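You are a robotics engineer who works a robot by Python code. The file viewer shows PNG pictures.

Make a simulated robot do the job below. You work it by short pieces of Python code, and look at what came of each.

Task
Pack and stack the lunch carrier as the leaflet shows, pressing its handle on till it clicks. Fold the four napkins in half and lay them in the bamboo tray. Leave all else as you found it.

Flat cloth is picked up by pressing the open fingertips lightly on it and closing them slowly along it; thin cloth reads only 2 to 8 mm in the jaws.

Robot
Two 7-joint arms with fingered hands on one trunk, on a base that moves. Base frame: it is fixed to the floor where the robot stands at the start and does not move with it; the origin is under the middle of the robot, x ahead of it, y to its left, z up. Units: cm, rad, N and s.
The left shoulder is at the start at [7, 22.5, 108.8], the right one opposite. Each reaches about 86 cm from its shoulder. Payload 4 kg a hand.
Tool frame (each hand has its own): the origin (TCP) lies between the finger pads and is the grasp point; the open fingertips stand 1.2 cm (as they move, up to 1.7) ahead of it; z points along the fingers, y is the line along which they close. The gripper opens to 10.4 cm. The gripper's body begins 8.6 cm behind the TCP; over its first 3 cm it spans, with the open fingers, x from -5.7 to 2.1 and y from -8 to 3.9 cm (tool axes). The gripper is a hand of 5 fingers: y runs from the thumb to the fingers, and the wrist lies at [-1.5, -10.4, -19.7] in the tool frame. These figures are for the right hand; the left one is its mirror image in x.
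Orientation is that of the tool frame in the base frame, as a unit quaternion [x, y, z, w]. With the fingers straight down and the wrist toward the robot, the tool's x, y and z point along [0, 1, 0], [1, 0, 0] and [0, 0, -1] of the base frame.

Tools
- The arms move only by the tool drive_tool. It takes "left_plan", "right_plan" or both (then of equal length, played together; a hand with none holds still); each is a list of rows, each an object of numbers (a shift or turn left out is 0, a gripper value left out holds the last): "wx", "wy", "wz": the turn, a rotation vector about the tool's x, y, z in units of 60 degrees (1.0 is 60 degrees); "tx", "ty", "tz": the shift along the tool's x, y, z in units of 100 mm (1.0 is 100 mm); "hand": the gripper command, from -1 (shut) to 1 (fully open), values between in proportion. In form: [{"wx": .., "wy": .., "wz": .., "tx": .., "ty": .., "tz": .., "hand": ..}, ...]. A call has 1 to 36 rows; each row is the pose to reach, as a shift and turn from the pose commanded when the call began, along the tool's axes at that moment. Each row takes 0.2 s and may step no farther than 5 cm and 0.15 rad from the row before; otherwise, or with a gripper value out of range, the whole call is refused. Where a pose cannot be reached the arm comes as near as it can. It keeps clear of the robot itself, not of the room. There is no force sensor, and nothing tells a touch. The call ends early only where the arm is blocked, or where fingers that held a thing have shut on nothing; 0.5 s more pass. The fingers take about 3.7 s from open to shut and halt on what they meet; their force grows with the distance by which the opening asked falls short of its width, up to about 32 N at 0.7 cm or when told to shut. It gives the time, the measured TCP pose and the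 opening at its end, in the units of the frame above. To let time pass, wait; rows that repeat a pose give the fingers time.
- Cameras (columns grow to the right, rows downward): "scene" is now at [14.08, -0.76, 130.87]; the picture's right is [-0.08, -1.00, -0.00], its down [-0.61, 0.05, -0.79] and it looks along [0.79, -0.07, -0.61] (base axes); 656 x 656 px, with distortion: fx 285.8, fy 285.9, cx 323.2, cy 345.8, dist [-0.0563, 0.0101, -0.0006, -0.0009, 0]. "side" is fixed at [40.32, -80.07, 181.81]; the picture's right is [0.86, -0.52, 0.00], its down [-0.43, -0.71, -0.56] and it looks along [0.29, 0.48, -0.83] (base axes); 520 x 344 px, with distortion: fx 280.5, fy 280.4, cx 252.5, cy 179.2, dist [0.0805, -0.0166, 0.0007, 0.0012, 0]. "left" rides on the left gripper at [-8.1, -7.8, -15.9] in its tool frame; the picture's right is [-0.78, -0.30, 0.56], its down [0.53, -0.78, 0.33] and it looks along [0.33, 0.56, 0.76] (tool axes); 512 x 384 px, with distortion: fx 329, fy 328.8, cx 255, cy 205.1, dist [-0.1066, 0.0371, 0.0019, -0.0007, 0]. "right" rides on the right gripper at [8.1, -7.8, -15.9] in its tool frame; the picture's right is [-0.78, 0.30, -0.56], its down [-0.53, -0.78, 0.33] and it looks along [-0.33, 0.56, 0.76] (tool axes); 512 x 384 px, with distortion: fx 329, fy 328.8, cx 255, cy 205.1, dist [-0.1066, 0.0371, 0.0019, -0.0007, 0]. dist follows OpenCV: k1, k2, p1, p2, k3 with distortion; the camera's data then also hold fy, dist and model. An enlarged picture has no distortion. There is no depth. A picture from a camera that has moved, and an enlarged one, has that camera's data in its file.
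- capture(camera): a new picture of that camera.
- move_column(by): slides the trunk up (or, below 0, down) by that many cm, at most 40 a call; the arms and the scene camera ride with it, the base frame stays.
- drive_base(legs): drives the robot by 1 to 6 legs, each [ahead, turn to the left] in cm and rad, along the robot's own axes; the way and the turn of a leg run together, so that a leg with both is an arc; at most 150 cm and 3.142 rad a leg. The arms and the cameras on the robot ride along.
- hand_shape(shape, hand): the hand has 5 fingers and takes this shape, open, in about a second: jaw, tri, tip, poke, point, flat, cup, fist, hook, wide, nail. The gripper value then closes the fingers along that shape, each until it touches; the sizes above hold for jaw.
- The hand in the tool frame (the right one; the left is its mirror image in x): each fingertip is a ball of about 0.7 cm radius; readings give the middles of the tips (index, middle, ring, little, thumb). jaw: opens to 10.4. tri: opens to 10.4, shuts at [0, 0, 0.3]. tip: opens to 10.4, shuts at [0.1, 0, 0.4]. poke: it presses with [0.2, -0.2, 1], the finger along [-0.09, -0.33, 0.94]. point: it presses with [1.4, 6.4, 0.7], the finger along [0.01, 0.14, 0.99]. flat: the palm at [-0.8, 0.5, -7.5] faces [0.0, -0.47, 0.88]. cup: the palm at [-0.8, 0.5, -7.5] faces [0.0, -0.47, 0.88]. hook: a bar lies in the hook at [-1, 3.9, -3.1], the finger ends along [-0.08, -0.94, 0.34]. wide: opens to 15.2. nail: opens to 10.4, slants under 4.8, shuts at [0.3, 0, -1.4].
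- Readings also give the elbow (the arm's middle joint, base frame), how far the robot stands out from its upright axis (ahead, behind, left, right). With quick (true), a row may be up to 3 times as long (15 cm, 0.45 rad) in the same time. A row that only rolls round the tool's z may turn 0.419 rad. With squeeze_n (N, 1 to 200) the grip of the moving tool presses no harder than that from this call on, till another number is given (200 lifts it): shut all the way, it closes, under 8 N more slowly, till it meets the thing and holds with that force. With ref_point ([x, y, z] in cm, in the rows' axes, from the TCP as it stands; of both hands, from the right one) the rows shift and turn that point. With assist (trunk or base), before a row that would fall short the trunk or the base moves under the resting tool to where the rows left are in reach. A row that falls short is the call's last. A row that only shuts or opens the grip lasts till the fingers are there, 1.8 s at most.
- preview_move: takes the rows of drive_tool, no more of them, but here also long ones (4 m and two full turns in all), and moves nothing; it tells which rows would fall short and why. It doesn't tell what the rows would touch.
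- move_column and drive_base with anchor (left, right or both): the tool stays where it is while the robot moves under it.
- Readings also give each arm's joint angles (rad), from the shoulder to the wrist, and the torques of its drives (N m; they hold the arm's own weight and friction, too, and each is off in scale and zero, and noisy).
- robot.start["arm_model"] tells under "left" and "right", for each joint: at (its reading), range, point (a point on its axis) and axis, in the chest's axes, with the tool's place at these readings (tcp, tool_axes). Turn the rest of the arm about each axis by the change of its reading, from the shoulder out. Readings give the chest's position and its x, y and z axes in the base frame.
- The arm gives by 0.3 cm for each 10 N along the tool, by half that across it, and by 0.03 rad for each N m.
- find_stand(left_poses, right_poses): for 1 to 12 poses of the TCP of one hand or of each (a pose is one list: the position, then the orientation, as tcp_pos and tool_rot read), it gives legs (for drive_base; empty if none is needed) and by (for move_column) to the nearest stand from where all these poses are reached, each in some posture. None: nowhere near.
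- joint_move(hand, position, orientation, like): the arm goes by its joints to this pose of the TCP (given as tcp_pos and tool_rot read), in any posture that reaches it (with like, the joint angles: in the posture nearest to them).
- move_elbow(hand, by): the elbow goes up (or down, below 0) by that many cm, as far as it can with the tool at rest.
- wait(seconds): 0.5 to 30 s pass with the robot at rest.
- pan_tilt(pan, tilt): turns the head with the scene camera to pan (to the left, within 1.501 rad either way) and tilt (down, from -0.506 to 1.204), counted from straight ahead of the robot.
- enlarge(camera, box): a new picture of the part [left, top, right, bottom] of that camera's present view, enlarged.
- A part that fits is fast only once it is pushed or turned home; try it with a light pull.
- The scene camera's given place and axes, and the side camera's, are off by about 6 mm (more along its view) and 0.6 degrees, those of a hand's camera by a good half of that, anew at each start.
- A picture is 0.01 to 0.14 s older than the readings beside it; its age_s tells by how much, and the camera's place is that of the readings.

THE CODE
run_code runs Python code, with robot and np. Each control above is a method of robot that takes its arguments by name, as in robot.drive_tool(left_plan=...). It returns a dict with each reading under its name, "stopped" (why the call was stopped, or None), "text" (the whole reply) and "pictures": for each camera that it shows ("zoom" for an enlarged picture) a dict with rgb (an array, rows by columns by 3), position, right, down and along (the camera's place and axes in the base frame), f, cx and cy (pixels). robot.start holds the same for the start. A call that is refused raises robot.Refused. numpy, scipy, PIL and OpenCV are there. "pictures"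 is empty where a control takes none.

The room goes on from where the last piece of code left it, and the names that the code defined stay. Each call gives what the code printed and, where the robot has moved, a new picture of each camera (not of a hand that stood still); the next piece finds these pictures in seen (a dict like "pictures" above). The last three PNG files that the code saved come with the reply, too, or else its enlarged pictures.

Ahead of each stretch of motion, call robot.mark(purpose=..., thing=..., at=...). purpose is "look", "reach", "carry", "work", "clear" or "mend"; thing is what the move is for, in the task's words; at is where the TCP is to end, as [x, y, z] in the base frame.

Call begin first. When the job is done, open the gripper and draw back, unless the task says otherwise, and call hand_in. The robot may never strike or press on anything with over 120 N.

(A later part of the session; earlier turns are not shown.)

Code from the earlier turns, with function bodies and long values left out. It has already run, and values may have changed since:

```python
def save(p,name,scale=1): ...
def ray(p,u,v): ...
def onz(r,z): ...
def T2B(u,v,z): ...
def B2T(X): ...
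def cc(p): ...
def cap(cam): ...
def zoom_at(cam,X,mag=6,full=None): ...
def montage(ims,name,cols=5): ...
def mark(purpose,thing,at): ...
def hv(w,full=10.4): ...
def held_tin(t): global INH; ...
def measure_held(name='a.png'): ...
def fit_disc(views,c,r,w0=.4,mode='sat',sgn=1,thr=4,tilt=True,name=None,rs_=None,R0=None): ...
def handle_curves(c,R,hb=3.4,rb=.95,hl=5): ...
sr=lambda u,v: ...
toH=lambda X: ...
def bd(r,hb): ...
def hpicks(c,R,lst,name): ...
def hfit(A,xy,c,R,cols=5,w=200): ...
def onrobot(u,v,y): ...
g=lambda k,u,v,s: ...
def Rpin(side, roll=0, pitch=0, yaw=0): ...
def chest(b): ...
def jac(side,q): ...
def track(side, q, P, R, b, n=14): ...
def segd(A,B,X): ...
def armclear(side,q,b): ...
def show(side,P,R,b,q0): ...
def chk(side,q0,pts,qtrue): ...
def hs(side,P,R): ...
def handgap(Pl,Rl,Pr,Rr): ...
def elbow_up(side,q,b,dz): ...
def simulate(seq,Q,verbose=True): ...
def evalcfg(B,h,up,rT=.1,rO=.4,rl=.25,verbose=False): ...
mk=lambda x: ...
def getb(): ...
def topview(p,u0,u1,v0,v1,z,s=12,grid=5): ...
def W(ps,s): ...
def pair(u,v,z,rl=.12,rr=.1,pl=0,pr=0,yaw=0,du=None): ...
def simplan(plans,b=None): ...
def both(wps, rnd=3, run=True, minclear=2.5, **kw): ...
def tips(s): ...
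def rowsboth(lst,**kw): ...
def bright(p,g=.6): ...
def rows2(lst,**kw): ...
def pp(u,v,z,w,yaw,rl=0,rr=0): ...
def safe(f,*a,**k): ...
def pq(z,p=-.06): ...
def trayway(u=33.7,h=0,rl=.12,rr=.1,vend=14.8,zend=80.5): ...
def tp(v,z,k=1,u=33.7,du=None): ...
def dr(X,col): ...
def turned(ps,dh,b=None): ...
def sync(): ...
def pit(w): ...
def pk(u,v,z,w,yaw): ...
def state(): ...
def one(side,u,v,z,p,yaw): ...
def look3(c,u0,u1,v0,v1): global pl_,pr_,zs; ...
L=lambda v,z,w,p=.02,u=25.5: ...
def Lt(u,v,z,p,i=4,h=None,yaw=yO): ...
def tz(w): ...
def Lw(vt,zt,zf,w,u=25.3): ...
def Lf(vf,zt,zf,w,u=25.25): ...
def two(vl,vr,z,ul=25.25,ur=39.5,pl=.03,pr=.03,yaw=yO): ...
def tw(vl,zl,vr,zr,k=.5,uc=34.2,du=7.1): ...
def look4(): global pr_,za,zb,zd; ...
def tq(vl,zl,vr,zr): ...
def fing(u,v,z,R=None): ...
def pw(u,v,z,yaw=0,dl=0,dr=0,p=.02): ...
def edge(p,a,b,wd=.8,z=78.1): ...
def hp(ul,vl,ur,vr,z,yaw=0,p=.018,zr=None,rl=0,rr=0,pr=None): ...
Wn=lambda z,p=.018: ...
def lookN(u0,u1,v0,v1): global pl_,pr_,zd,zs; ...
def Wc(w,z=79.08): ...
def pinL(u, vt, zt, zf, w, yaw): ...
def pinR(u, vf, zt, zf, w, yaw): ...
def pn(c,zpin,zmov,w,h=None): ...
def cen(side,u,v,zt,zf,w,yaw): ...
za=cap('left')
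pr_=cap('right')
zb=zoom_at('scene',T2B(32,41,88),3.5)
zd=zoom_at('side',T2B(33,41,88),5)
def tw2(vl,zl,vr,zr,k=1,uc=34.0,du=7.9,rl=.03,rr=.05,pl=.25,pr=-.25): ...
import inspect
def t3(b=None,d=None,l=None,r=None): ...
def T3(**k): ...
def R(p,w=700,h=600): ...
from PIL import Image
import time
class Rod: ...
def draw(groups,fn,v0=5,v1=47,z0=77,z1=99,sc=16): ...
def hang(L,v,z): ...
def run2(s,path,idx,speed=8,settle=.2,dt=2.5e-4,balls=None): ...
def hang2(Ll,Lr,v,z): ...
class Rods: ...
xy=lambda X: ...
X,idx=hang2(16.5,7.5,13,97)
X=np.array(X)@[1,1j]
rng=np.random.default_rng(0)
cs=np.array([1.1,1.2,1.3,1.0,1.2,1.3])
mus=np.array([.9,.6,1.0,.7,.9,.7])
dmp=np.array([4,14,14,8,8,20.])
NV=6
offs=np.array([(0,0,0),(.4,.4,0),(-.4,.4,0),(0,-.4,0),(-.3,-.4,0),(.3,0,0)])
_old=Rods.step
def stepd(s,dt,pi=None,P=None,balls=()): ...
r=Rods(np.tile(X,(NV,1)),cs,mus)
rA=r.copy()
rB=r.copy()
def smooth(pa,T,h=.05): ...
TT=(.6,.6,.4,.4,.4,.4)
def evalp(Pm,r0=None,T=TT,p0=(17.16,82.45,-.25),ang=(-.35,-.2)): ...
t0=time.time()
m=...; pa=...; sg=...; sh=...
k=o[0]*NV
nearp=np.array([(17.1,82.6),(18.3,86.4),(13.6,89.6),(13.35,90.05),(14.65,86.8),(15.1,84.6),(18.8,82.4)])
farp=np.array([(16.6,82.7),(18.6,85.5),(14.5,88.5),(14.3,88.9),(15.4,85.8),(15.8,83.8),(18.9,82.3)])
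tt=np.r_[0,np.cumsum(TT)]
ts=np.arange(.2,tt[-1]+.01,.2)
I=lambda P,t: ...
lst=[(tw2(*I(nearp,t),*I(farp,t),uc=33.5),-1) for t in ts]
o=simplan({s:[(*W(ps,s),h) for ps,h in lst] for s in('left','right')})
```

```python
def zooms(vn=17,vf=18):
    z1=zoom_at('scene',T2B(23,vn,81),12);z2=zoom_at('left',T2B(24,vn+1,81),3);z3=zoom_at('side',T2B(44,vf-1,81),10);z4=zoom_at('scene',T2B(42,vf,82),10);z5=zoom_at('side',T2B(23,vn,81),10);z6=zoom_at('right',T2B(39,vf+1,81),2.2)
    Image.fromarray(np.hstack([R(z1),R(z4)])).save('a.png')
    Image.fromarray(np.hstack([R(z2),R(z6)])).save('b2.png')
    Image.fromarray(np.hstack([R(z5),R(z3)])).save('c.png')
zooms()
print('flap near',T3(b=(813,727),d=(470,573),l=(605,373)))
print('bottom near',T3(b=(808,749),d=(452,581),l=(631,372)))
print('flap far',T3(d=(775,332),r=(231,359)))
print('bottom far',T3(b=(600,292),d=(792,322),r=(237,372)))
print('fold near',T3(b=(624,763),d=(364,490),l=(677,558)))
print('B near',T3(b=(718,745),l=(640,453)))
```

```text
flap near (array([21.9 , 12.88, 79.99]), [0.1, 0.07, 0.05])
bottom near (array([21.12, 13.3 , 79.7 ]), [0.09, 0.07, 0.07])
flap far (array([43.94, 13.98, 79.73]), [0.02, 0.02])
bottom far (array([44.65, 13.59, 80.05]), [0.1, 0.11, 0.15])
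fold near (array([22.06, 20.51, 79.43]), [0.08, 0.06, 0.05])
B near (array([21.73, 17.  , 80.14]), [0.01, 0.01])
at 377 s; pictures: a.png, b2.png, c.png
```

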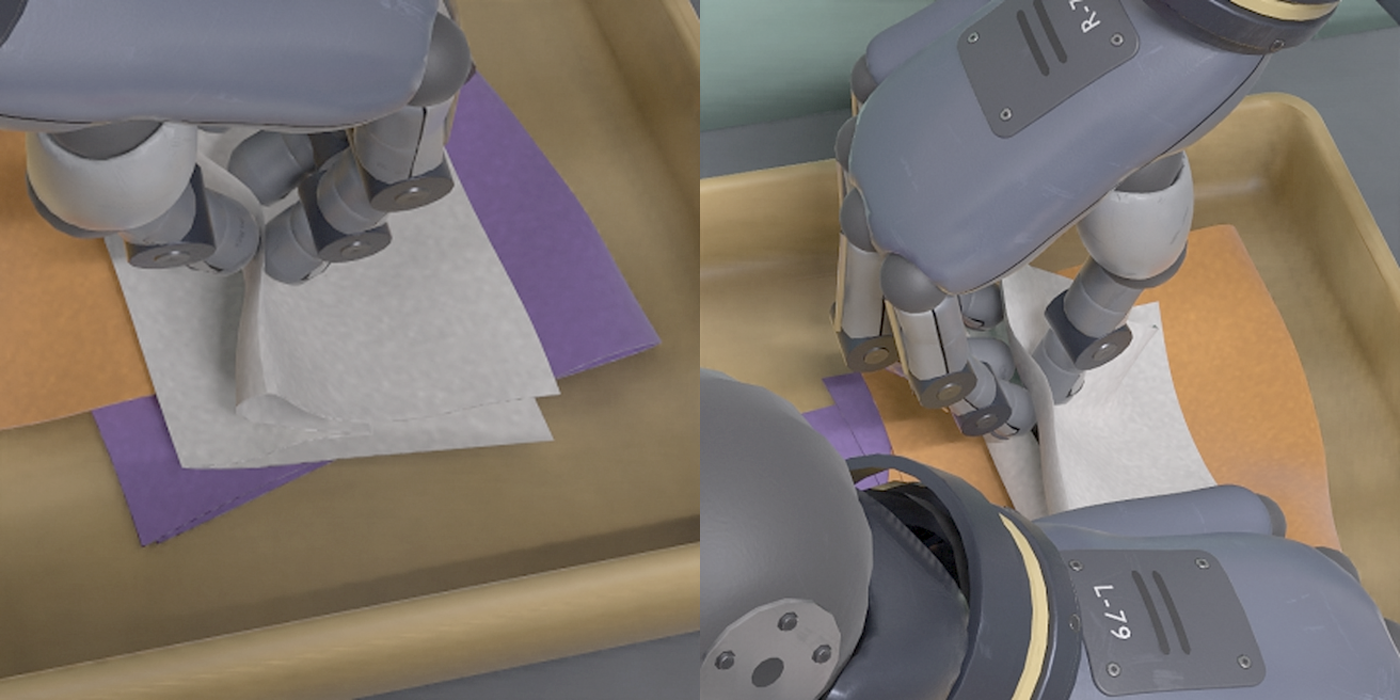

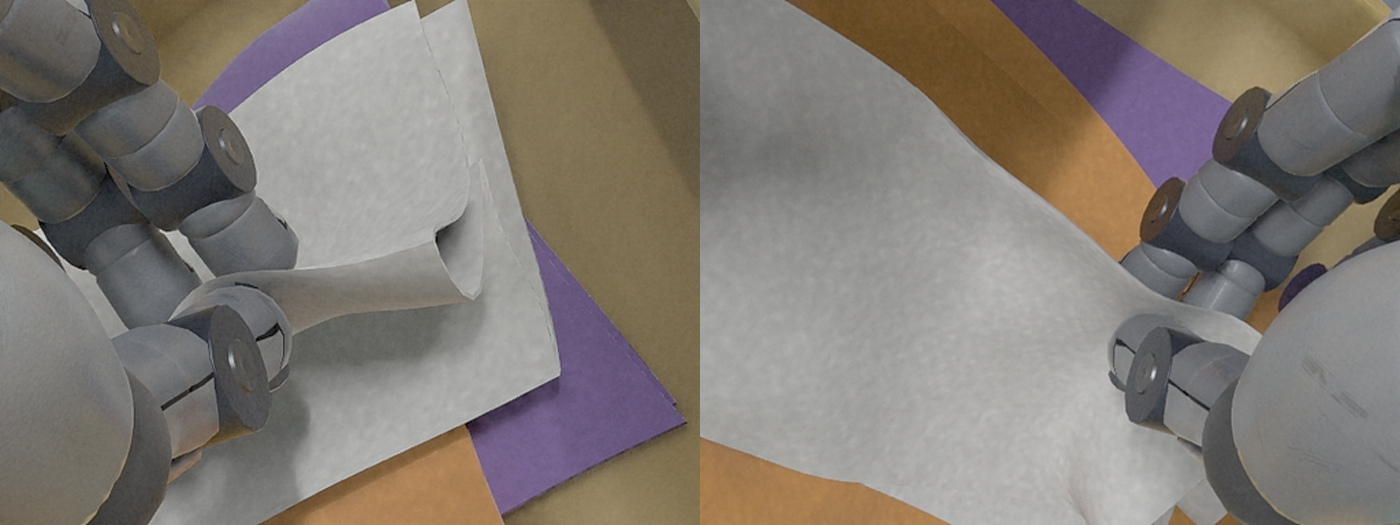

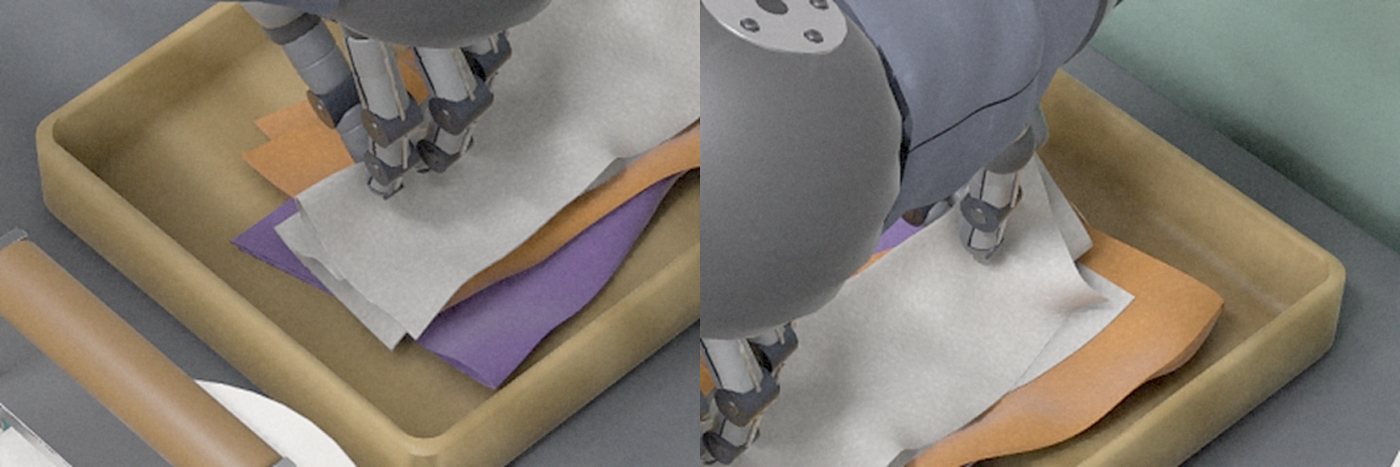

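```python
class Hin(Rods):
    def setup(s,cell,c,ph=0):
        B,N=s.X.shape;cell=np.broadcast_to(cell,B);c=np.broadcast_to(c,B);s.h=(np.arange(1,N-1)[None]%cell[:,None]==0);s.kh=(981*c**3/(.25*cell))[:,None];s.dm=np.full((B,1),8.);return s
    def copy(s,rep=1):
        r=Hin(np.tile(s.X,(rep,1)),1,1,(s.fv,s.fz))
        for k in('h','kh','mu','dm'): setattr(r,k,np.tile(getattr(s,k),(rep,1)))
        return r
    def step(s,dt,pi=None,P=None,balls=()):
        X,V=s.X,s.V;B,N=X.shape;F=-981j-s.dm*V
        e=np.diff(X);l=abs(e);t=e/l;dv=np.diff(V)*t.conj()
        q=t[:,1:]*t[:,:-1].conj();M=np.where(s.h,s.kh*q.imag,8e4*np.angle(q))+np.where(s.h,6,12)*np.diff(dv.imag/l);Q=np.zeros_like(l);Q[:,:-1]+=M;Q[:,1:]-=M
        f=(1.6e6*(l-.5)+150*dv.real-1j*Q/l)*t;F[:,:-1]+=f;F[:,1:]-=f
        h=np.interp(X.real,s.fv,s.fz);sl=np.clip((np.interp(X.real+.02,s.fv,s.fz)-h)/.02,-1,1);nn=(1j-sl)/np.hypot(1,sl)
        C=[((h+.08-X.imag)*nn.imag,nn,0,s.mu)];ob=[]
        for vw in(28.25,7.9):
            if abs(X.real-vw).min()<.8:
                d=X-(vw+1j*np.minimum(X.imag,81.45));C.append((np.where(X.imag<81.2,.38-abs(d),-1),d/(abs(d)+1e-9),0,s.mu*.7));ob.append((np.full(B,vw+81.45j),np.zeros(B,complex),.38,s.mu*.7))
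        for Pb,Pv,mu in balls: ob.append((Pb,Pv,.75,mu))
        fr=[];fo=[]
        for pen,nn,Pv,mu in C:
            fn=np.where(pen>0,np.maximum(4e5*pen-400*((V-Pv)*nn.conj()).real,0),0);F+=fn*nn;fr.append((fn*mu*dt,nn*1j,Pv))
        for Pb,Pv,rad,mu in ob:
            w=Pb[:,None]-X[:,:-1];a=np.clip((w/e).real,0,1);d=a*e-w;r=abs(d)+1e-9;nn=d/r;vr=V[:,:-1]*(1-a)+V[:,1:]*a-Pv[:,None]
            fn=np.where(r<rad,np.maximum(4e5*(rad-r)-200*(vr*nn.conj()).real,0),0);F[:,:-1]+=fn*nn*(1-a);F[:,1:]+=fn*nn*a;fo.append((fn*mu*dt,nn*1j,a,Pv[:,None]))
        if s.n%25==0:
            D=abs(X[:,:,None]-(X[:,None,:-1]+X[:,None,1:])/2);b,I,J=np.nonzero(D<.85);k=abs(I-J-.5)>3;s.I=(b*N+I)[k];s.J=(b*N+J)[k];s.b=b[k]
        x=X.ravel();v=V.ravel();I,J=s.I,s.J;ee=x[J+1]-x[J];w=x[I]-x[J];a=np.clip((w/ee).real,0,1);d=w-a*ee;r=abs(d)+1e-9;k=r<.22
        I,J,a,nn=I[k],J[k],a[k],d[k]/r[k];fn=1.5e5*(.22-r[k])
        def sc(ff):
            ii=np.r_[I,J,J+1];ww=np.r_[ff,-ff*(1-a),-ff*a];return (np.bincount(ii,ww.real,B*N)+1j*np.bincount(ii,ww.imag,B*N)).reshape(B,N)
        V+=(F+sc(fn*nn))*dt
        tt=nn*1j;vt=((v[I]-v[J]*(1-a)-v[J+1]*a)*tt.conj()).real;m=s.mu[s.b[k],0]*fn*dt;V-=sc(np.clip(vt*.25,-m,m)*tt)
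        for m,tt,Pv in fr: V-=np.clip(((V-Pv)*tt.conj()).real,-m,m)*tt
        for m,tt,a,Pv in fo:
            p=np.clip(((V[:,:-1]*(1-a)+V[:,1:]*a-Pv)*tt.conj()).real,-m,m)*tt;V[:,:-1]-=p*(1-a);V[:,1:]-=p*a
        if pi is not None: V[:,pi]=(P-X[:,pi])/dt
        X+=V*dt;s.n+=1
t0=time.time()
out={}
for cell,Ll in((3,16.5),(4,16)):
    cs=np.array([1.3,1.6,2.0]);X0,idx=hang2(Ll,24-Ll,13,96.5);X0=np.array(X0)@[1,1j];r=Hin(np.tile(X0,(3,1)),1,.8).setup(cell,cs);r.h[:,int(Ll*2)-1]=True
    s1=r.run([(13,96.5,0),(13,96.4,-.25),(14.8,95,-.25),(19,91.5,-.25),(23,88.65,-.25)],idx,[.15,.3,.6,.6])[-1]
    s2=r.run([(23,88.65,-.25),(18,89,-.25),(12.3,88.2,-.25)],idx,[.6,.8])[-1]
    s3=r.run([(12.3,88.2,-.25),(11.2,88.6,-.25),(12.6,87.9,-.25),(14.4,86.3,-.25),(16,84.4,-.25),(17.16,82.45,-.25)],idx,[.4,.4,.5,.5,.5])[-1]
    Y,Ts=smooth(np.c_[nearp,np.full(7,-.25)][None],TT);s4=r.run(Y,idx,Ts)[-1];out[cell]=(r,idx,s1,s2,s3,s4)
draw([(f'cell {cell/2} c {cs[i]}',[xy(q[i]) for q in out[cell][2:]]) for i in range(3) for cell in(3,4)],'g.png',5,32,77,90,26);print(time.time()-t0)
```

```text
9.32158637046814
at 377 s; pictures: g.png
```

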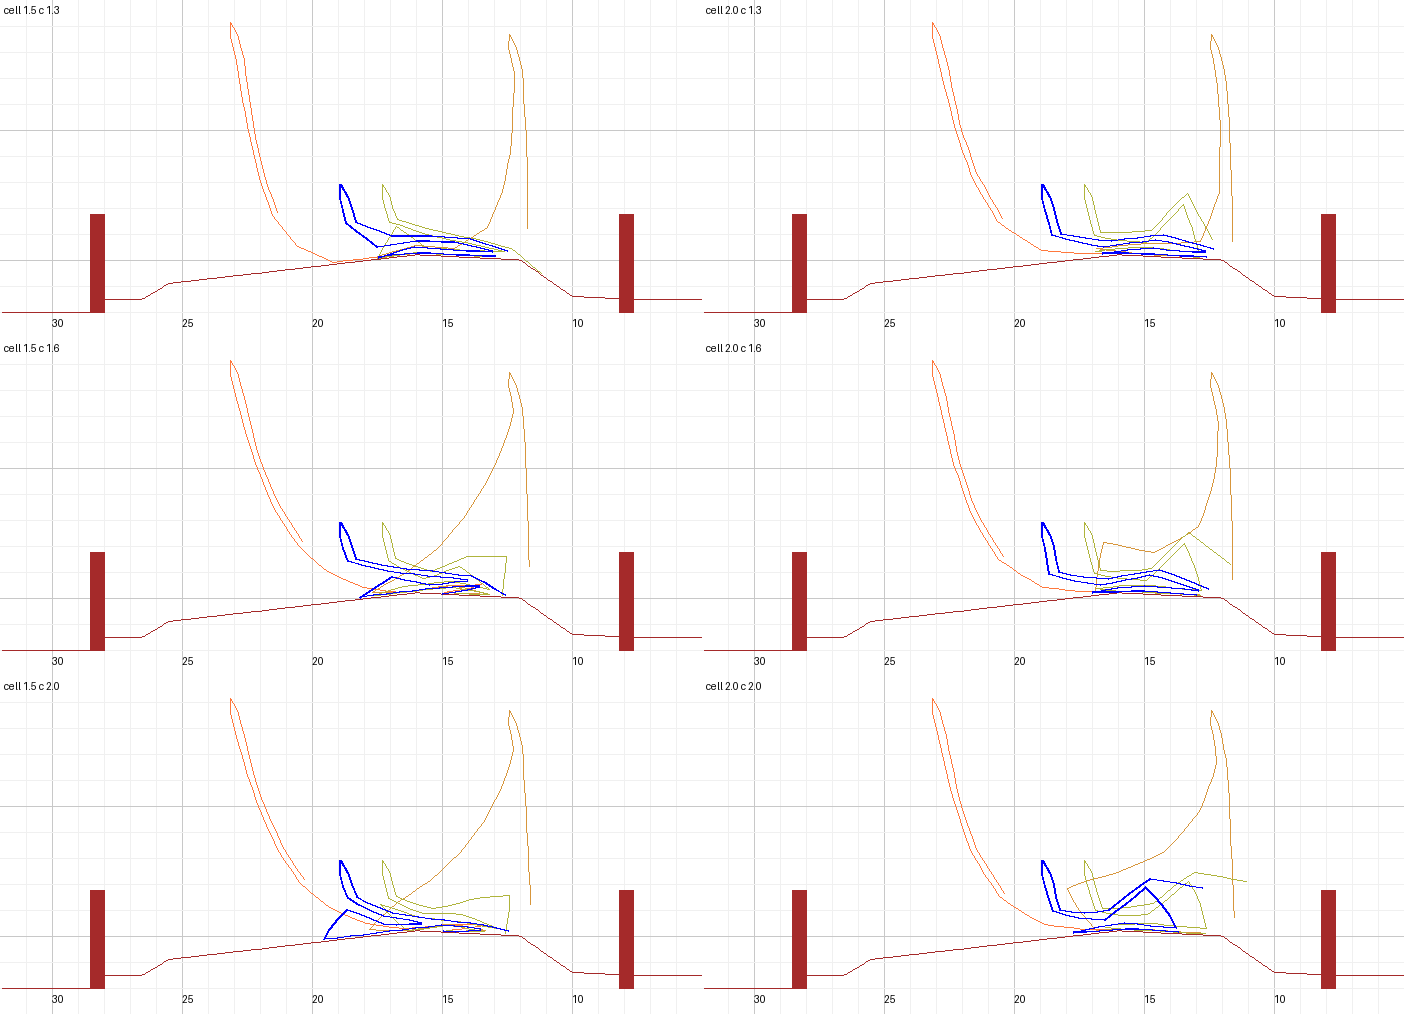

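```python
t0=time.time();G=[]
X0,idx=hang2(16.5,7.5,30.3,95.3);X0=np.array(X0)@[1,1j]
path=[(30.3,95.3,-.25),(27,94.5,-.25),(23,91.5,-.25),(20,87,-.25),(18.5,82.6,-.25),(17.5,82.4,-.25),(16.8,82.4,-.25),(16,82.4,-.25),(15.3,82.4,-.25)];Ts=[.5,.6,.6,.6,.3,.3,.3,.3]
r=Rods(np.tile(X0,(2,1)),np.array([1.1,1.4]),.8);r.dm=np.full((2,1),8.);sh=r.run(path,idx,Ts);G+=[(f'cont {i}',[xy(q[i]) for q in sh]) for i in range(2)]
r=Hin(np.tile(X0,(4,1)),1,.8).setup([3,3,4,4],[1.4,1.8,1.4,1.8]);r.h[:,32]=True;sh=r.run(path,idx,Ts);G+=[(f'hinge {i}',[xy(q[i]) for q in sh]) for i in range(4)]
draw(G,'g.png',10,35,77,89,28);print(time.time()-t0)
```

```text
4.7441112995147705
at 377 s; pictures: g.png
```

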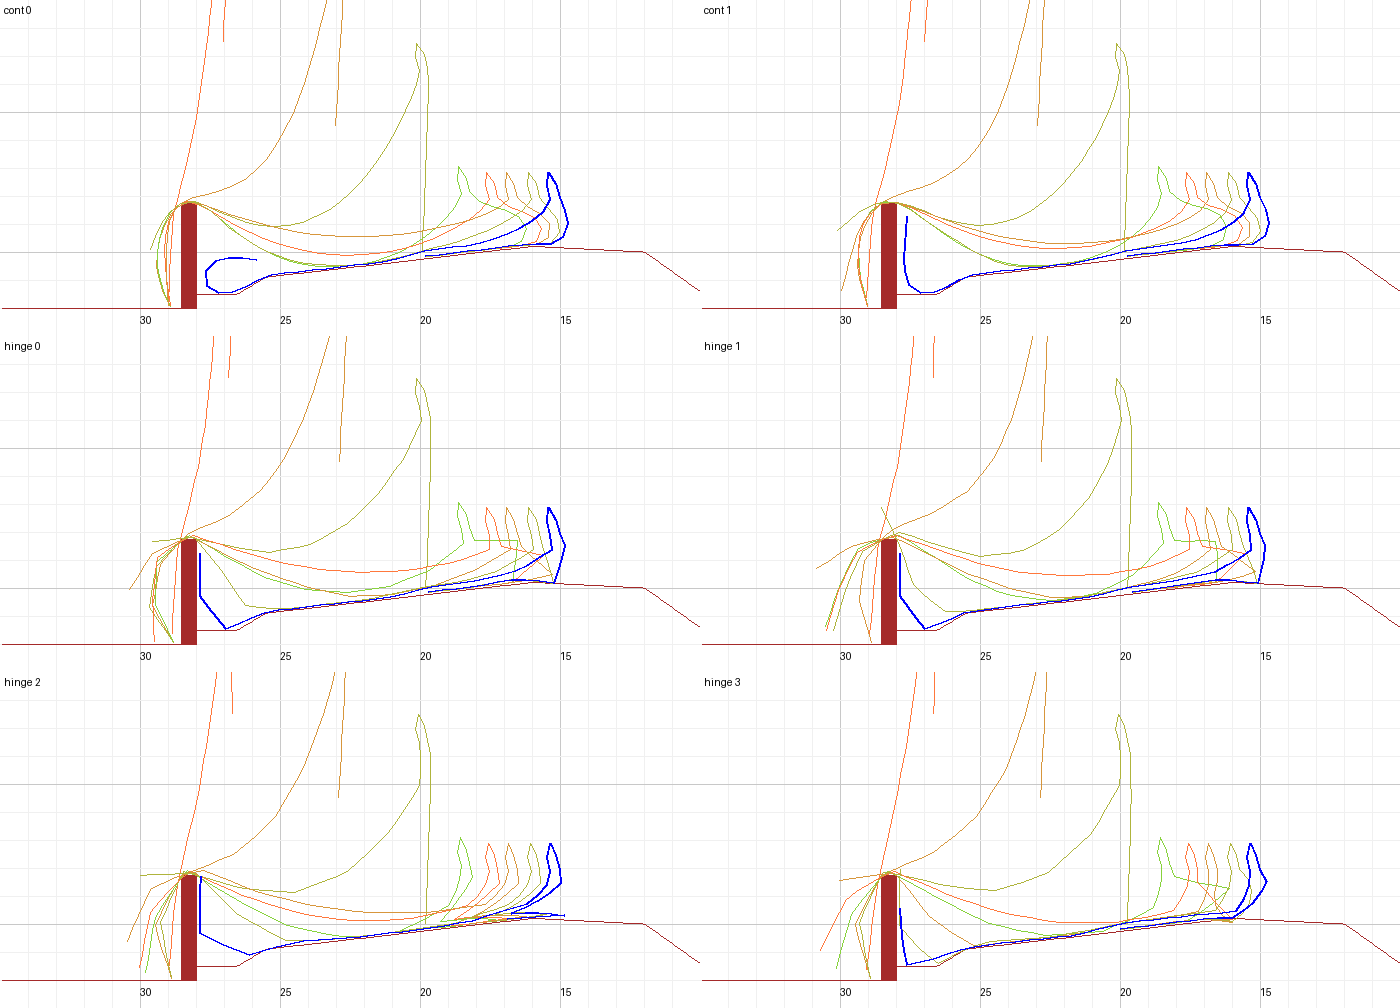

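```python
FL=([0,100],[78,78])
X0,idx=hang2(16.5,7.5,60,94.3);X0=np.array(X0)@[1,1j]
pre=[(60,94.3,0),(58,92,-.1),(53,88.5,-.2),(47,86.2,-.3),(44,86.0,-.3)];Tp=[.3,.5,.6,.4]
rc=Rods(np.tile(X0,(3,1)),np.array([1.15,1.4,1.4]),np.array([.9,.6,1.0]),FL);rc.dm=np.full((3,1),8.);rc.run(pre,idx,Tp,settle=.3)
rh=Hin(np.tile(X0,(3,1)),1,np.array([.9,.9,.6]),FL).setup([3,3,4],[1.5,1.9,1.8]);rh.h[:,32]=True;rh.run(pre,idx,Tp,settle=.3)
print(rc.X[:,0].round(1),rh.X[:,0].round(1),rc.X[:,-1].round(1))
def ev2(Pm,T=(.4,.4,.4,.4)):
    n=len(Pm);K=len(T);pa=np.zeros((n,K+1,3));pa[:,0]=pre[-1];pa[:,1:]=Pm.reshape(n,K,3);pa[:,:,2]=np.clip(pa[:,:,2],-.5,.1);pa[:,:,1]=np.maximum(pa[:,:,1],79.9);res=[];S=[]
    for r0 in(rc,rh):
        r=r0.copy(n);r.dm=np.full((3*n,1),8.);Y,Ts=smooth(np.repeat(pa,3,0),T);sh=r.run(Y,idx,Ts,settle=.05);Xf=r.free(.5);x=Xf[:,:1].real-Xf.real
        clear=x[:,31:].min(1);flat=15-x[:,30];res.append(np.c_[clear,flat].reshape(n,3,2));S.append((sh[-1].reshape(n,3,-1),Xf.reshape(n,3,-1)))
    res=np.concatenate(res,1);cost=np.maximum(15-res[...,0],0)+.7*res[...,1]
    return cost,res,pa,[np.concatenate([s[k] for s in S],1) for k in range(2)]
t0=time.time();m=np.array([(44,85,-.3),(44,83.3,-.35),(43,81.5,-.35),(41.5,80.2,-.3)]).ravel();sg=np.tile([1.2,.8,.15],4)
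for it in range(5):
    Pm=m+sg*rng.standard_normal((24,12));Pm[0]=m;cost,res,pa,S=ev2(Pm);sc_=cost.mean(1)+.3*cost.max(1);o=np.argsort(sc_)[:5]
    m=pa[o,1:].reshape(5,-1).mean(0);sg=.5*sg+.6*pa[o,1:].reshape(5,-1).std(0);print(it,sc_[0].round(1),sc_[o].round(1),res[o[0]].T.round(1).tolist(),round(time.time()-t0))
print(pa[o[0]].round(2))
draw([(f'{i}',[xy(q[o[0],i]) for q in S]) for i in range(6)],'g.png',32,60,77,85,24)
```

```text
[55.7+78.1j 55.2+78.1j 55.7+78.1j] [55.5+78.1j 53.8+78.1j 51. +78.1j] [43.7+79.j 43.7+79.j 43.7+79.j]
0 7.9 [6.7 7.  7.1 7.2 7.3] [[12.9, 12.8, 13.2, 13.0, 10.8, 8.1], [-0.0, 0.0, 0.0, 0.3, 0.2, 4.0]] 7
1 7.4 [6.1 6.6 7.  7.2 7.4] [[13.1, 11.8, 11.4, 11.5, 11.0, 10.9], [-0.0, 0.3, 0.4, 0.1, -0.0, 4.3]] 13
2 6.4 [5.4 6.4 6.5 6.6 6.6] [[12.8, 12.6, 13.1, 13.0, 11.0, 11.3], [-0.0, 0.0, 0.0, 1.2, 0.2, 4.2]] 19
3 5.8 [5.4 5.6 5.7 5.8 6. ] [[12.4, 12.3, 12.8, 12.3, 11.3, 11.3], [0.0, 0.0, 0.0, -0.1, 0.2, 4.2]] 25
4 5.8 [5.4 5.7 5.8 5.8 5.9] [[12.8, 12.6, 12.9, 12.6, 11.8, 10.9], [-0.0, 0.0, 0.0, -0.1, 0.1, 4.4]] 31
[[44.   86.   -0.3 ]
 [42.97 84.92 -0.47]
 [46.29 83.34 -0.5 ]
 [41.59 81.14 -0.33]
 [40.1  79.9  -0.35]]
at 377 s; pictures: g.png
```

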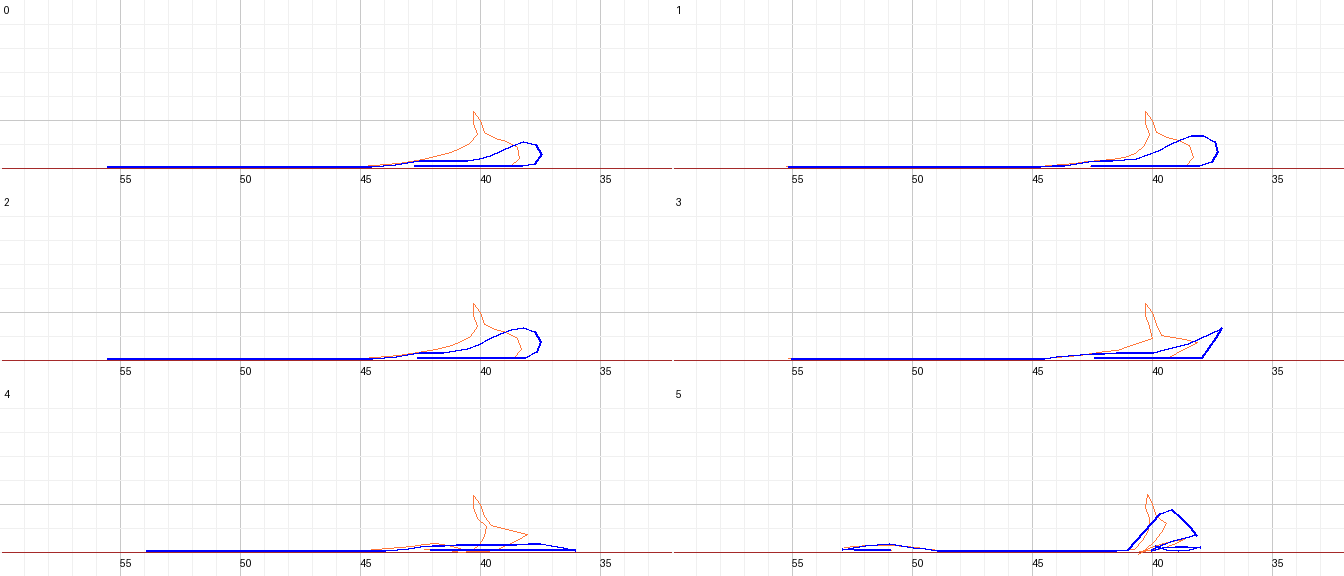

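```python
U=33.5
wa=[(tw2(17.6,89,17.8,88,uc=U),-1,2.2),(tw2(16,96.6,16.3,95.4,uc=U),-1,2.2),(tw2(23,99.5,23,98.3,uc=U),-1,2.6),(tw2(33,99.5,33,98.3,uc=U),-1,3.2),(tw2(55.5,97.3,55.5,96.1,k=.4,uc=U),-1,3.2),(tw2(54.5,95,54.5,93.8,k=.4,uc=U),-1,1.2),
    (tw2(51.3,91.6,51.3,90.4,k=.6,uc=U),-1,1.6),(tw2(47.3,88.3,47.3,87.1,k=.9,uc=U),-1,1.8),(tw2(41,85.9,41.2,84.8,k=1.1,uc=U),-1,1.6)]
print(both(wa,rnd=2,run=False))
wb=[(tw2(40.4,84.4,40.7,83.4,k=1.2,uc=U),-1,1),(tw2(40,82.4,40.5,81.8,k=1.2,uc=U),-1,1),(tw2(38.6,81,39.4,80.8,k=1.1,uc=U),-1,1),(tw2(37.3,80.2,38.3,80.3,k=1,uc=U),-1,1)]
print(both(wa+wb,rnd=2,run=False))
```

```text
sim left clear 30.1 margin (0.31, 2) j6min 0.5 err 0.0 q [ 0.97  0.61 -1.52  1.79  1.46 -0.54 -0.59]
  sim right clear 5.8 margin (0.44, 2) j6min 1.05 err 0.0 q [ 1.25  0.26 -1.59  1.1   1.59 -1.05 -0.86]
  hand gap 4.9
33 rows; every row is in reach
left fingertips at the last pose, as now bent (base frame): [[80.3, 20.9, 85.8], [82.0, 21.2, 85.8], [83.5, 22.0, 86.1], [84.9, 22.5, 87.3], [80.6, 22.3, 85.6]]
right fingertips at the last pose, as now bent (base frame): [[95.3, 26.0, 84.1], [96.8, 26.5, 84.3], [98.5, 26.6, 84.8], [99.9, 27.4, 85.9], [96.1, 25.0, 84.8]]
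True
  sim left clear 30.1 margin (0.31, 2) j6min 0.46 err 0.0 q [ 0.9   0.46 -1.56  1.63  1.33 -0.47 -0.52]
  sim right clear 5.8 margin (0.44, 2) j6min 1.0 err 0.0 q [ 1.17  0.29 -1.57  1.02  1.62 -1.   -1.04]
  hand gap 5.4
40 rows; every row is in reach
left fingertips at the last pose, as now bent (base frame): [[81.1, 17.3, 80.0], [82.8, 17.6, 80.1], [84.3, 18.5, 80.3], [85.7, 19.0, 81.6], [81.4, 18.7, 79.9]]
right fingertips at the last pose, as now bent (base frame): [[95.9, 23.1, 79.7], [97.4, 23.7, 79.8], [99.1, 23.8, 80.3], [100.4, 24.7, 81.5], [96.7, 22.1, 80.3]]
True
at 377 s; pictures: scene, side
```

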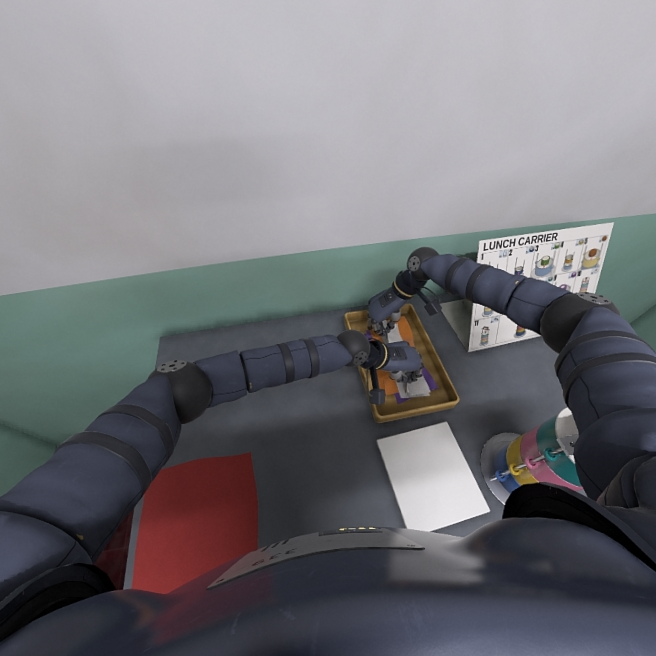

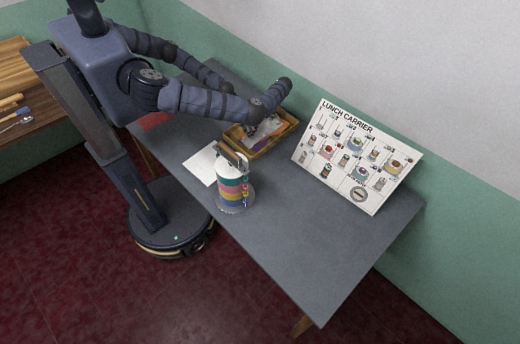

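```python
mark('mend','white napkin, lay it out to pinch its middle',T2B(25.6,41,85.9))
safe(both,wa,rnd=2)
def look5(v=42,u=33,z=80):
    global za,zb,pr_,zd
    za=cap('left');zb=zoom_at('scene',T2B(u-2,v,z),4);pr_=cap('right');zd=zoom_at('side',T2B(u,v,z),5)
    save(bright(za),'l.png',2);save(bright(zb),'b.png',1.6);save(bright(zd),'d.png',2)
look5(45);state()
```

```text
sim left clear 30.1 margin (0.31, 2) j6min 0.5 err 0.0 q [ 0.97  0.61 -1.52  1.79  1.46 -0.54 -0.59]
  sim right clear 5.8 margin (0.44, 2) j6min 1.05 err 0.0 q [ 1.25  0.26 -1.59  1.1   1.59 -1.05 -0.86]
  hand gap 4.9
left t 384.1 at [80.65 21.93 85.83] err [-0.042  0.021 -0.07 ] rot err [ 0.001  0.002 -0.002] open 0.65 q [0.956, 0.613, -1.506, 1.791, 1.459, -0.546, -0.599] chest z 124.45
right t 384.1 at [95.94 25.43 84.74] err [-0.1   -0.068 -0.06 ] rot err [ 0.002  0.006 -0.005] open 0.57 q [1.237, 0.264, -1.571, 1.101, 1.576, -1.059, -0.86] chest z 124.45
left open 0.65 tcp [25.58 41.03 85.83] tips [[24.99, 40.1, 85.73], [26.65, 39.97, 85.86], [25.51, 41.44, 85.65]] tq [ 9.44  1.98  5.93 -2.15  0.75  0.36 -0.02]
right open 0.57 tcp [41.27 41.16 84.74] tips [[40.71, 41.73, 84.16], [42.4, 41.97, 84.22], [41.25, 40.64, 84.8]] tq [10.   -1.69  2.47 -2.13  0.38 -0.21  0.04]
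at 384 s; pictures: scene, right, left, side, l.png, b.png, d.png
```

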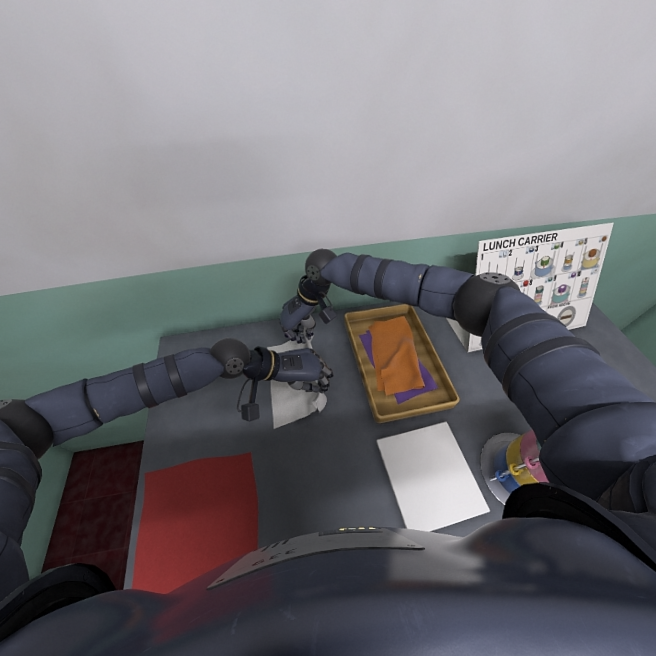

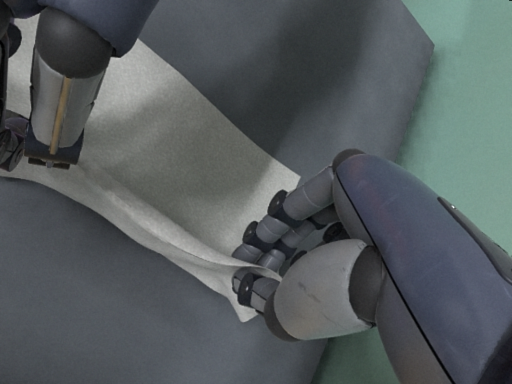

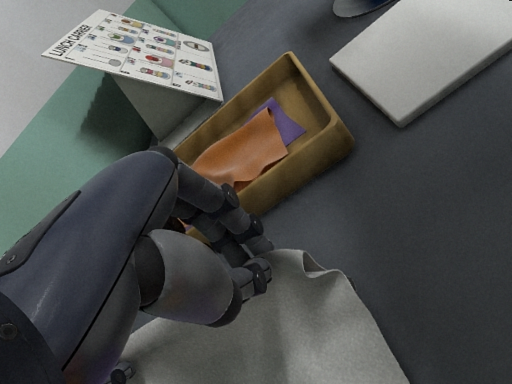

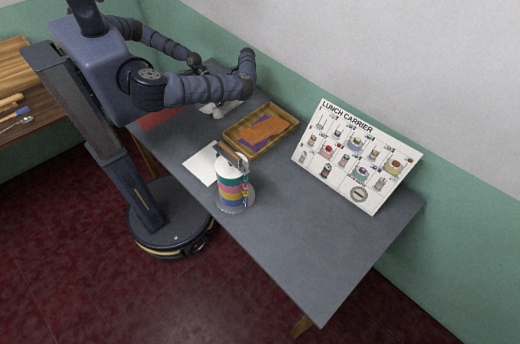

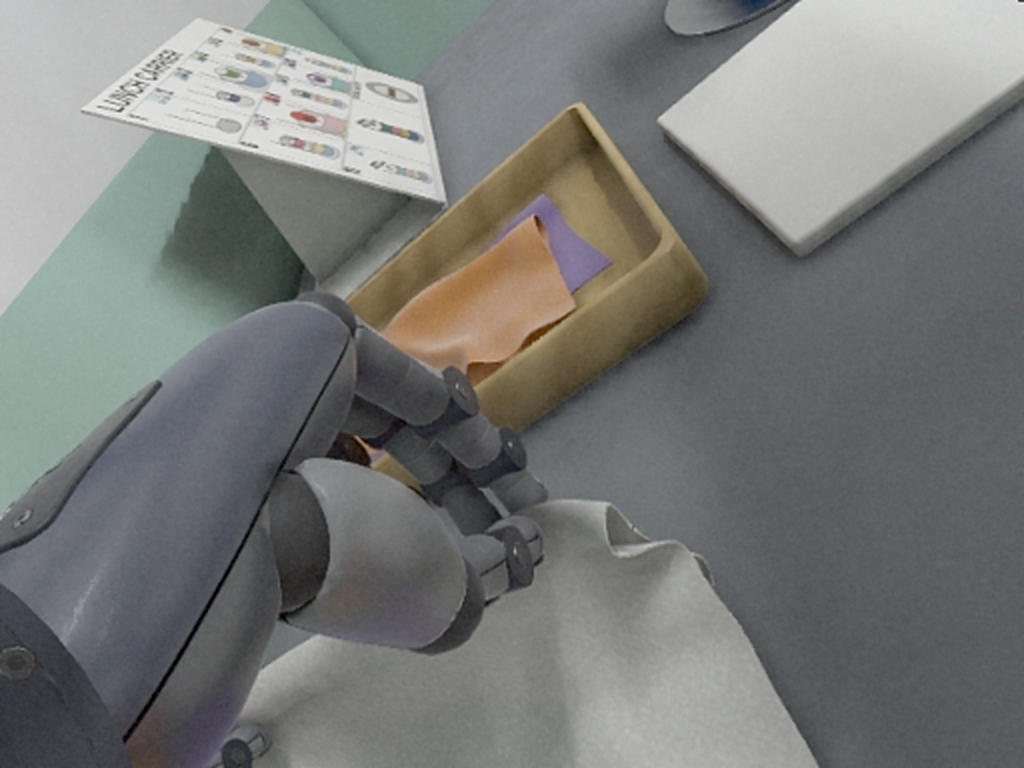

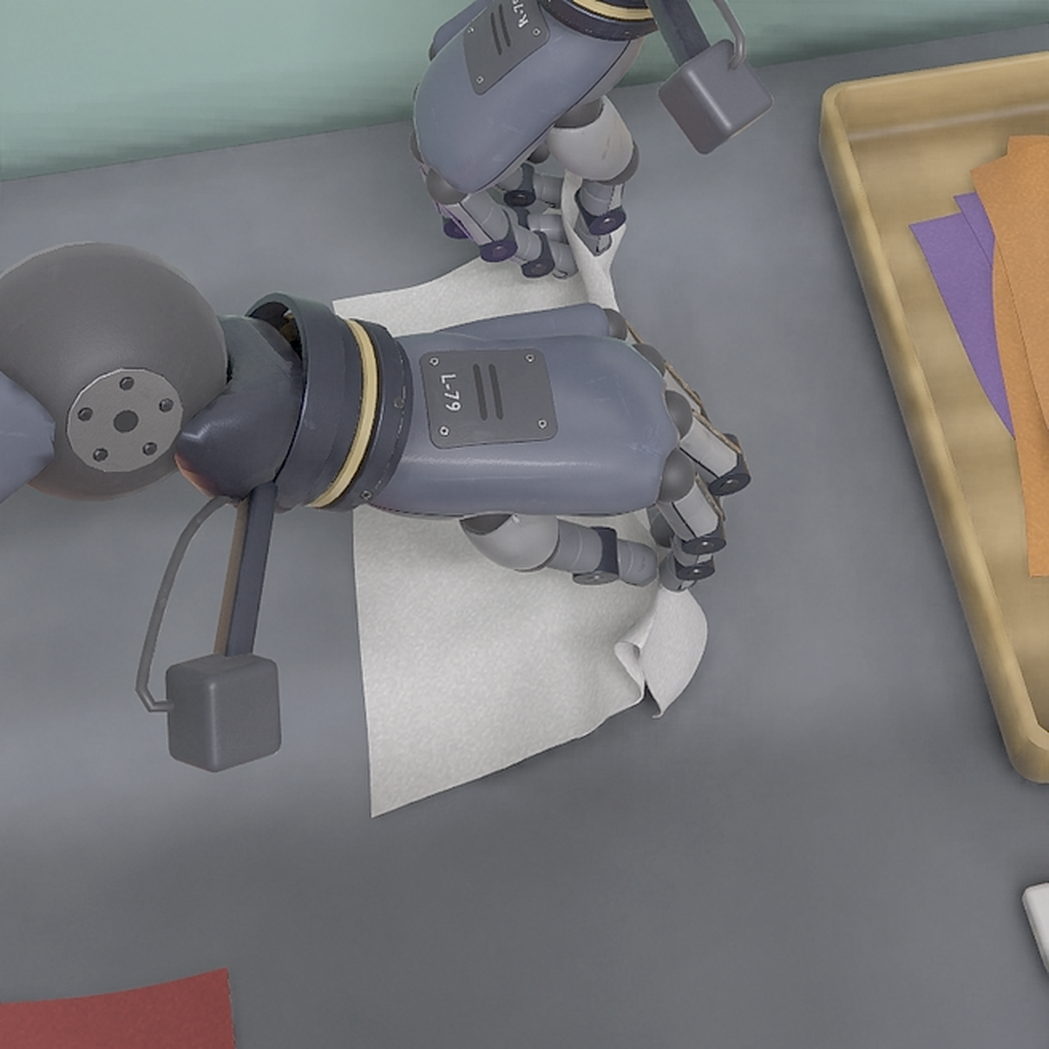

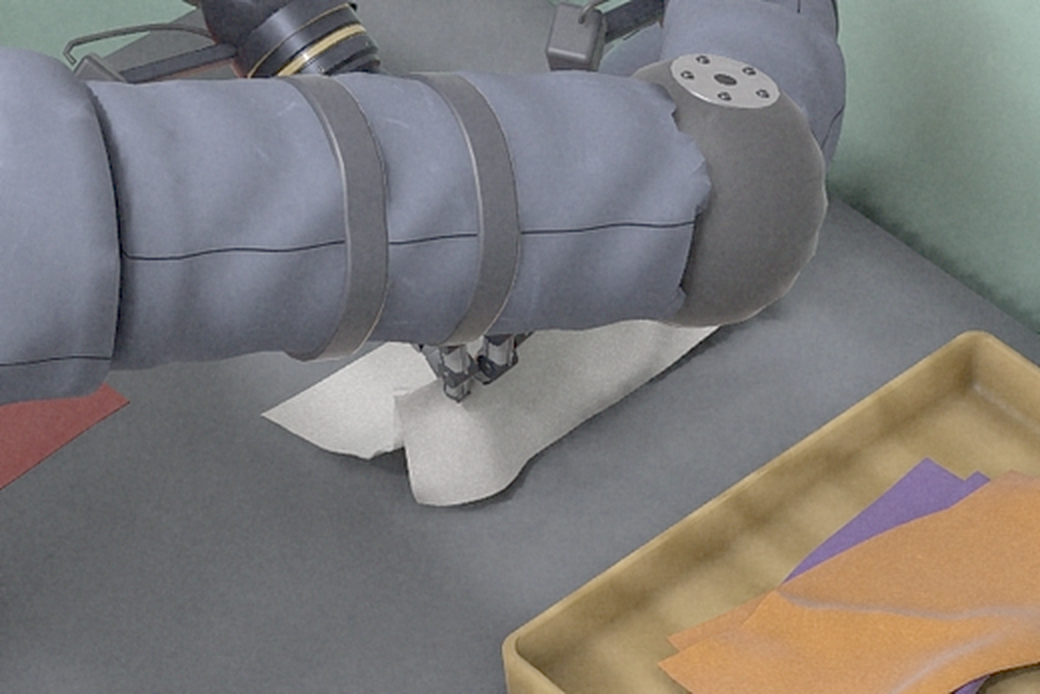

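```python
print('long near',T3(b=(373,816),d=(261,414)))
print('long far',T3(b=(333,301),r=(300,178)), B2T(onz(ray(cc(zb),333/1.6,301/1.6),78.1)).round(2))
print('flap near',T3(b=(657,717),d=(417,502)))
print('flap far',T3(b=(627,228),r=(240,323)))
for z in(78.5,79,79.5): print(z,[B2T(onz(ray(cc(zd),x/2,y/2),z)).round(1) for x,y in((460,506),(505,490),(527,461),(600,412),(660,372),(715,330))])
montage([topview(bright(p),17,50,30,58,78.1,s=14,grid=5)[0] for p in (za,pr_,zb,zd)],'t.png',4)
```

```text
long near (array([20.9 , 52.53, 78.14]), [0.05, 0.05])
long far (array([45.15, 52.15, 77.79]), [0.05, 0.05]) [44.99 52.14 78.1 ]
flap near (array([22.52, 41.37, 78.57]), [0.04, 0.04])
flap far (array([44.52, 38.59, 80.62]), [0.07, 0.07])
78.5 [array([23.9, 39.7, 78.5]), array([26.4, 39. , 78.5]), array([28.6, 39.8, 78.5]), array([33.7, 40. , 78.5]), array([38.1, 40.1, 78.5]), array([42.4, 40.6, 78.5])]
79 [array([23.7, 39.3, 79. ]), array([26.1, 38.6, 79. ]), array([28.3, 39.4, 79. ]), array([33.4, 39.6, 79. ]), array([37.7, 39.7, 79. ]), array([42. , 40.1, 79. ])]
79.5 [array([23.4, 38.8, 79.5]), array([25.8, 38.1, 79.5]), array([27.9, 39. , 79.5]), array([33.1, 39.1, 79.5]), array([37.4, 39.3, 79.5]), array([41.7, 39.7, 79.5])]
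at 384 s; pictures: t.png
```

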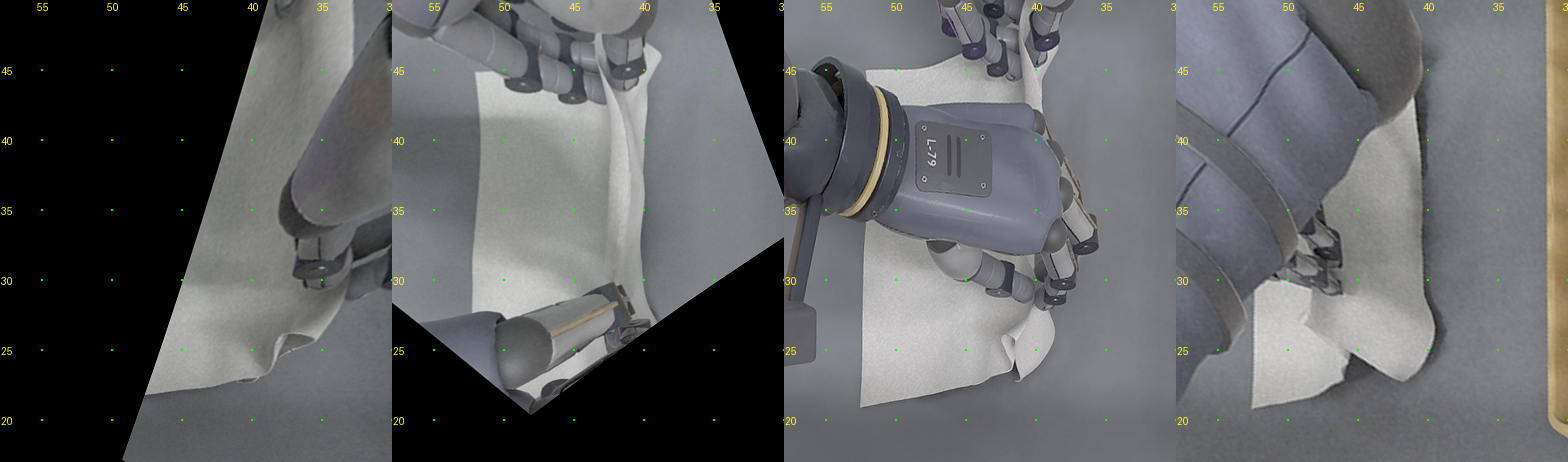

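```python
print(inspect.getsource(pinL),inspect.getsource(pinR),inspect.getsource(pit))
wb=[(tw2(40.3,84.4,40.6,83.4,k=1.2,uc=U),-1,1),(tw2(39.8,82.4,40.3,81.8,k=1.2,uc=U),-1,1),(tw2(38.5,81,39.2,80.8,k=1.1,uc=U),-1,1),(tw2(37.2,80.2,38.0,80.3,k=1,uc=U),-1,1)]
mark('mend','white napkin, lay it out to pinch its middle',T2B(25.6,37.2,80.2))
safe(both,wb,rnd=1)
mark('mend','white napkin, open over its middle line',T2B(26.5,39,82))
lst=[(tw2(37.2,80.2,38.0,80.3,k=.9,uc=U),hv(1.2)),(tw2(37.1,80.3,37.9,80.4,k=.75,uc=U),hv(2)),(tw2(37.1,80.5,37.9,80.6,k=.6,uc=U),hv(2.8)),(tw2(37.2,80.9,38,81,k=.45,uc=U),hv(3.6)),(tw2(37.5,81.4,38.3,81.5,k=.3,uc=U),hv(4.4)),(hp(26,38,41.2,38.8,81.9,p=.03),hv(5.2)),(hp(26.3,38.5,41,39.5,82.1),hv(6)),(hp(26.5,38.8,40.8,40.2,82.2),hv(7)),(hp(26.5,39,40.8,40.8,82.2),hv(8))]
safe(rows2,lst)
look5(42);state()
montage([topview(bright(p),17,50,29,57,78.1,s=14,grid=5)[0] for p in (za,pr_,zb,zd)],'t.png',4)
```

```text
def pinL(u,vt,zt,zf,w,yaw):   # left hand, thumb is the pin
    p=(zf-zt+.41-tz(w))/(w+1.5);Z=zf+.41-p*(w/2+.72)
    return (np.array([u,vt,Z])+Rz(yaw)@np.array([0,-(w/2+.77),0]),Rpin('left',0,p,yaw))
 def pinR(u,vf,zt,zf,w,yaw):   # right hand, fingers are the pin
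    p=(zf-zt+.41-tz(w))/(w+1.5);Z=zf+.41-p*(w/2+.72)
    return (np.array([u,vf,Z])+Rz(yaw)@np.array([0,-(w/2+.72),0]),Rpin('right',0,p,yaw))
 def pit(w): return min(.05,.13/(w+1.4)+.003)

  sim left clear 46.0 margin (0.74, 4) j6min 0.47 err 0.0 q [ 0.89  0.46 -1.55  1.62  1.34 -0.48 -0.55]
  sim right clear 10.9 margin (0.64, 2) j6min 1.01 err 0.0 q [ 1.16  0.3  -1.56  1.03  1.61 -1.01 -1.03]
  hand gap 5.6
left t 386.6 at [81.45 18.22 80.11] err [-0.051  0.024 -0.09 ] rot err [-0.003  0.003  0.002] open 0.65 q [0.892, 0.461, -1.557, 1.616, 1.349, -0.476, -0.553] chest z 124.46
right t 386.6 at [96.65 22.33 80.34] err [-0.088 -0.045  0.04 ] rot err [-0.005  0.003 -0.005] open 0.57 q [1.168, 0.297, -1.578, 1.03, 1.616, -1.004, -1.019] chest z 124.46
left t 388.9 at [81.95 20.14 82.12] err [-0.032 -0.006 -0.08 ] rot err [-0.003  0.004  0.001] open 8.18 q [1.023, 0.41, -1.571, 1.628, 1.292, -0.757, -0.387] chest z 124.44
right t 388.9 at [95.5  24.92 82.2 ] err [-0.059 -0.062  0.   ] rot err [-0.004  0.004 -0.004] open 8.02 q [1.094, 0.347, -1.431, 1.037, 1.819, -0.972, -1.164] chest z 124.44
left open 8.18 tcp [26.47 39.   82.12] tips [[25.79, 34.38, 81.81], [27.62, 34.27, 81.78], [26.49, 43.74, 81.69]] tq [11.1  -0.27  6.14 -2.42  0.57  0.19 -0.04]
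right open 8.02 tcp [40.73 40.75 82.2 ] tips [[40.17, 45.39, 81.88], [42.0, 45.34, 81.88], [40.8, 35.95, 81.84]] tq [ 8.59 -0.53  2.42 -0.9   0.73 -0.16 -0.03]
at 389 s; pictures: scene, right, left, side, b.png, d.png, t.png
```

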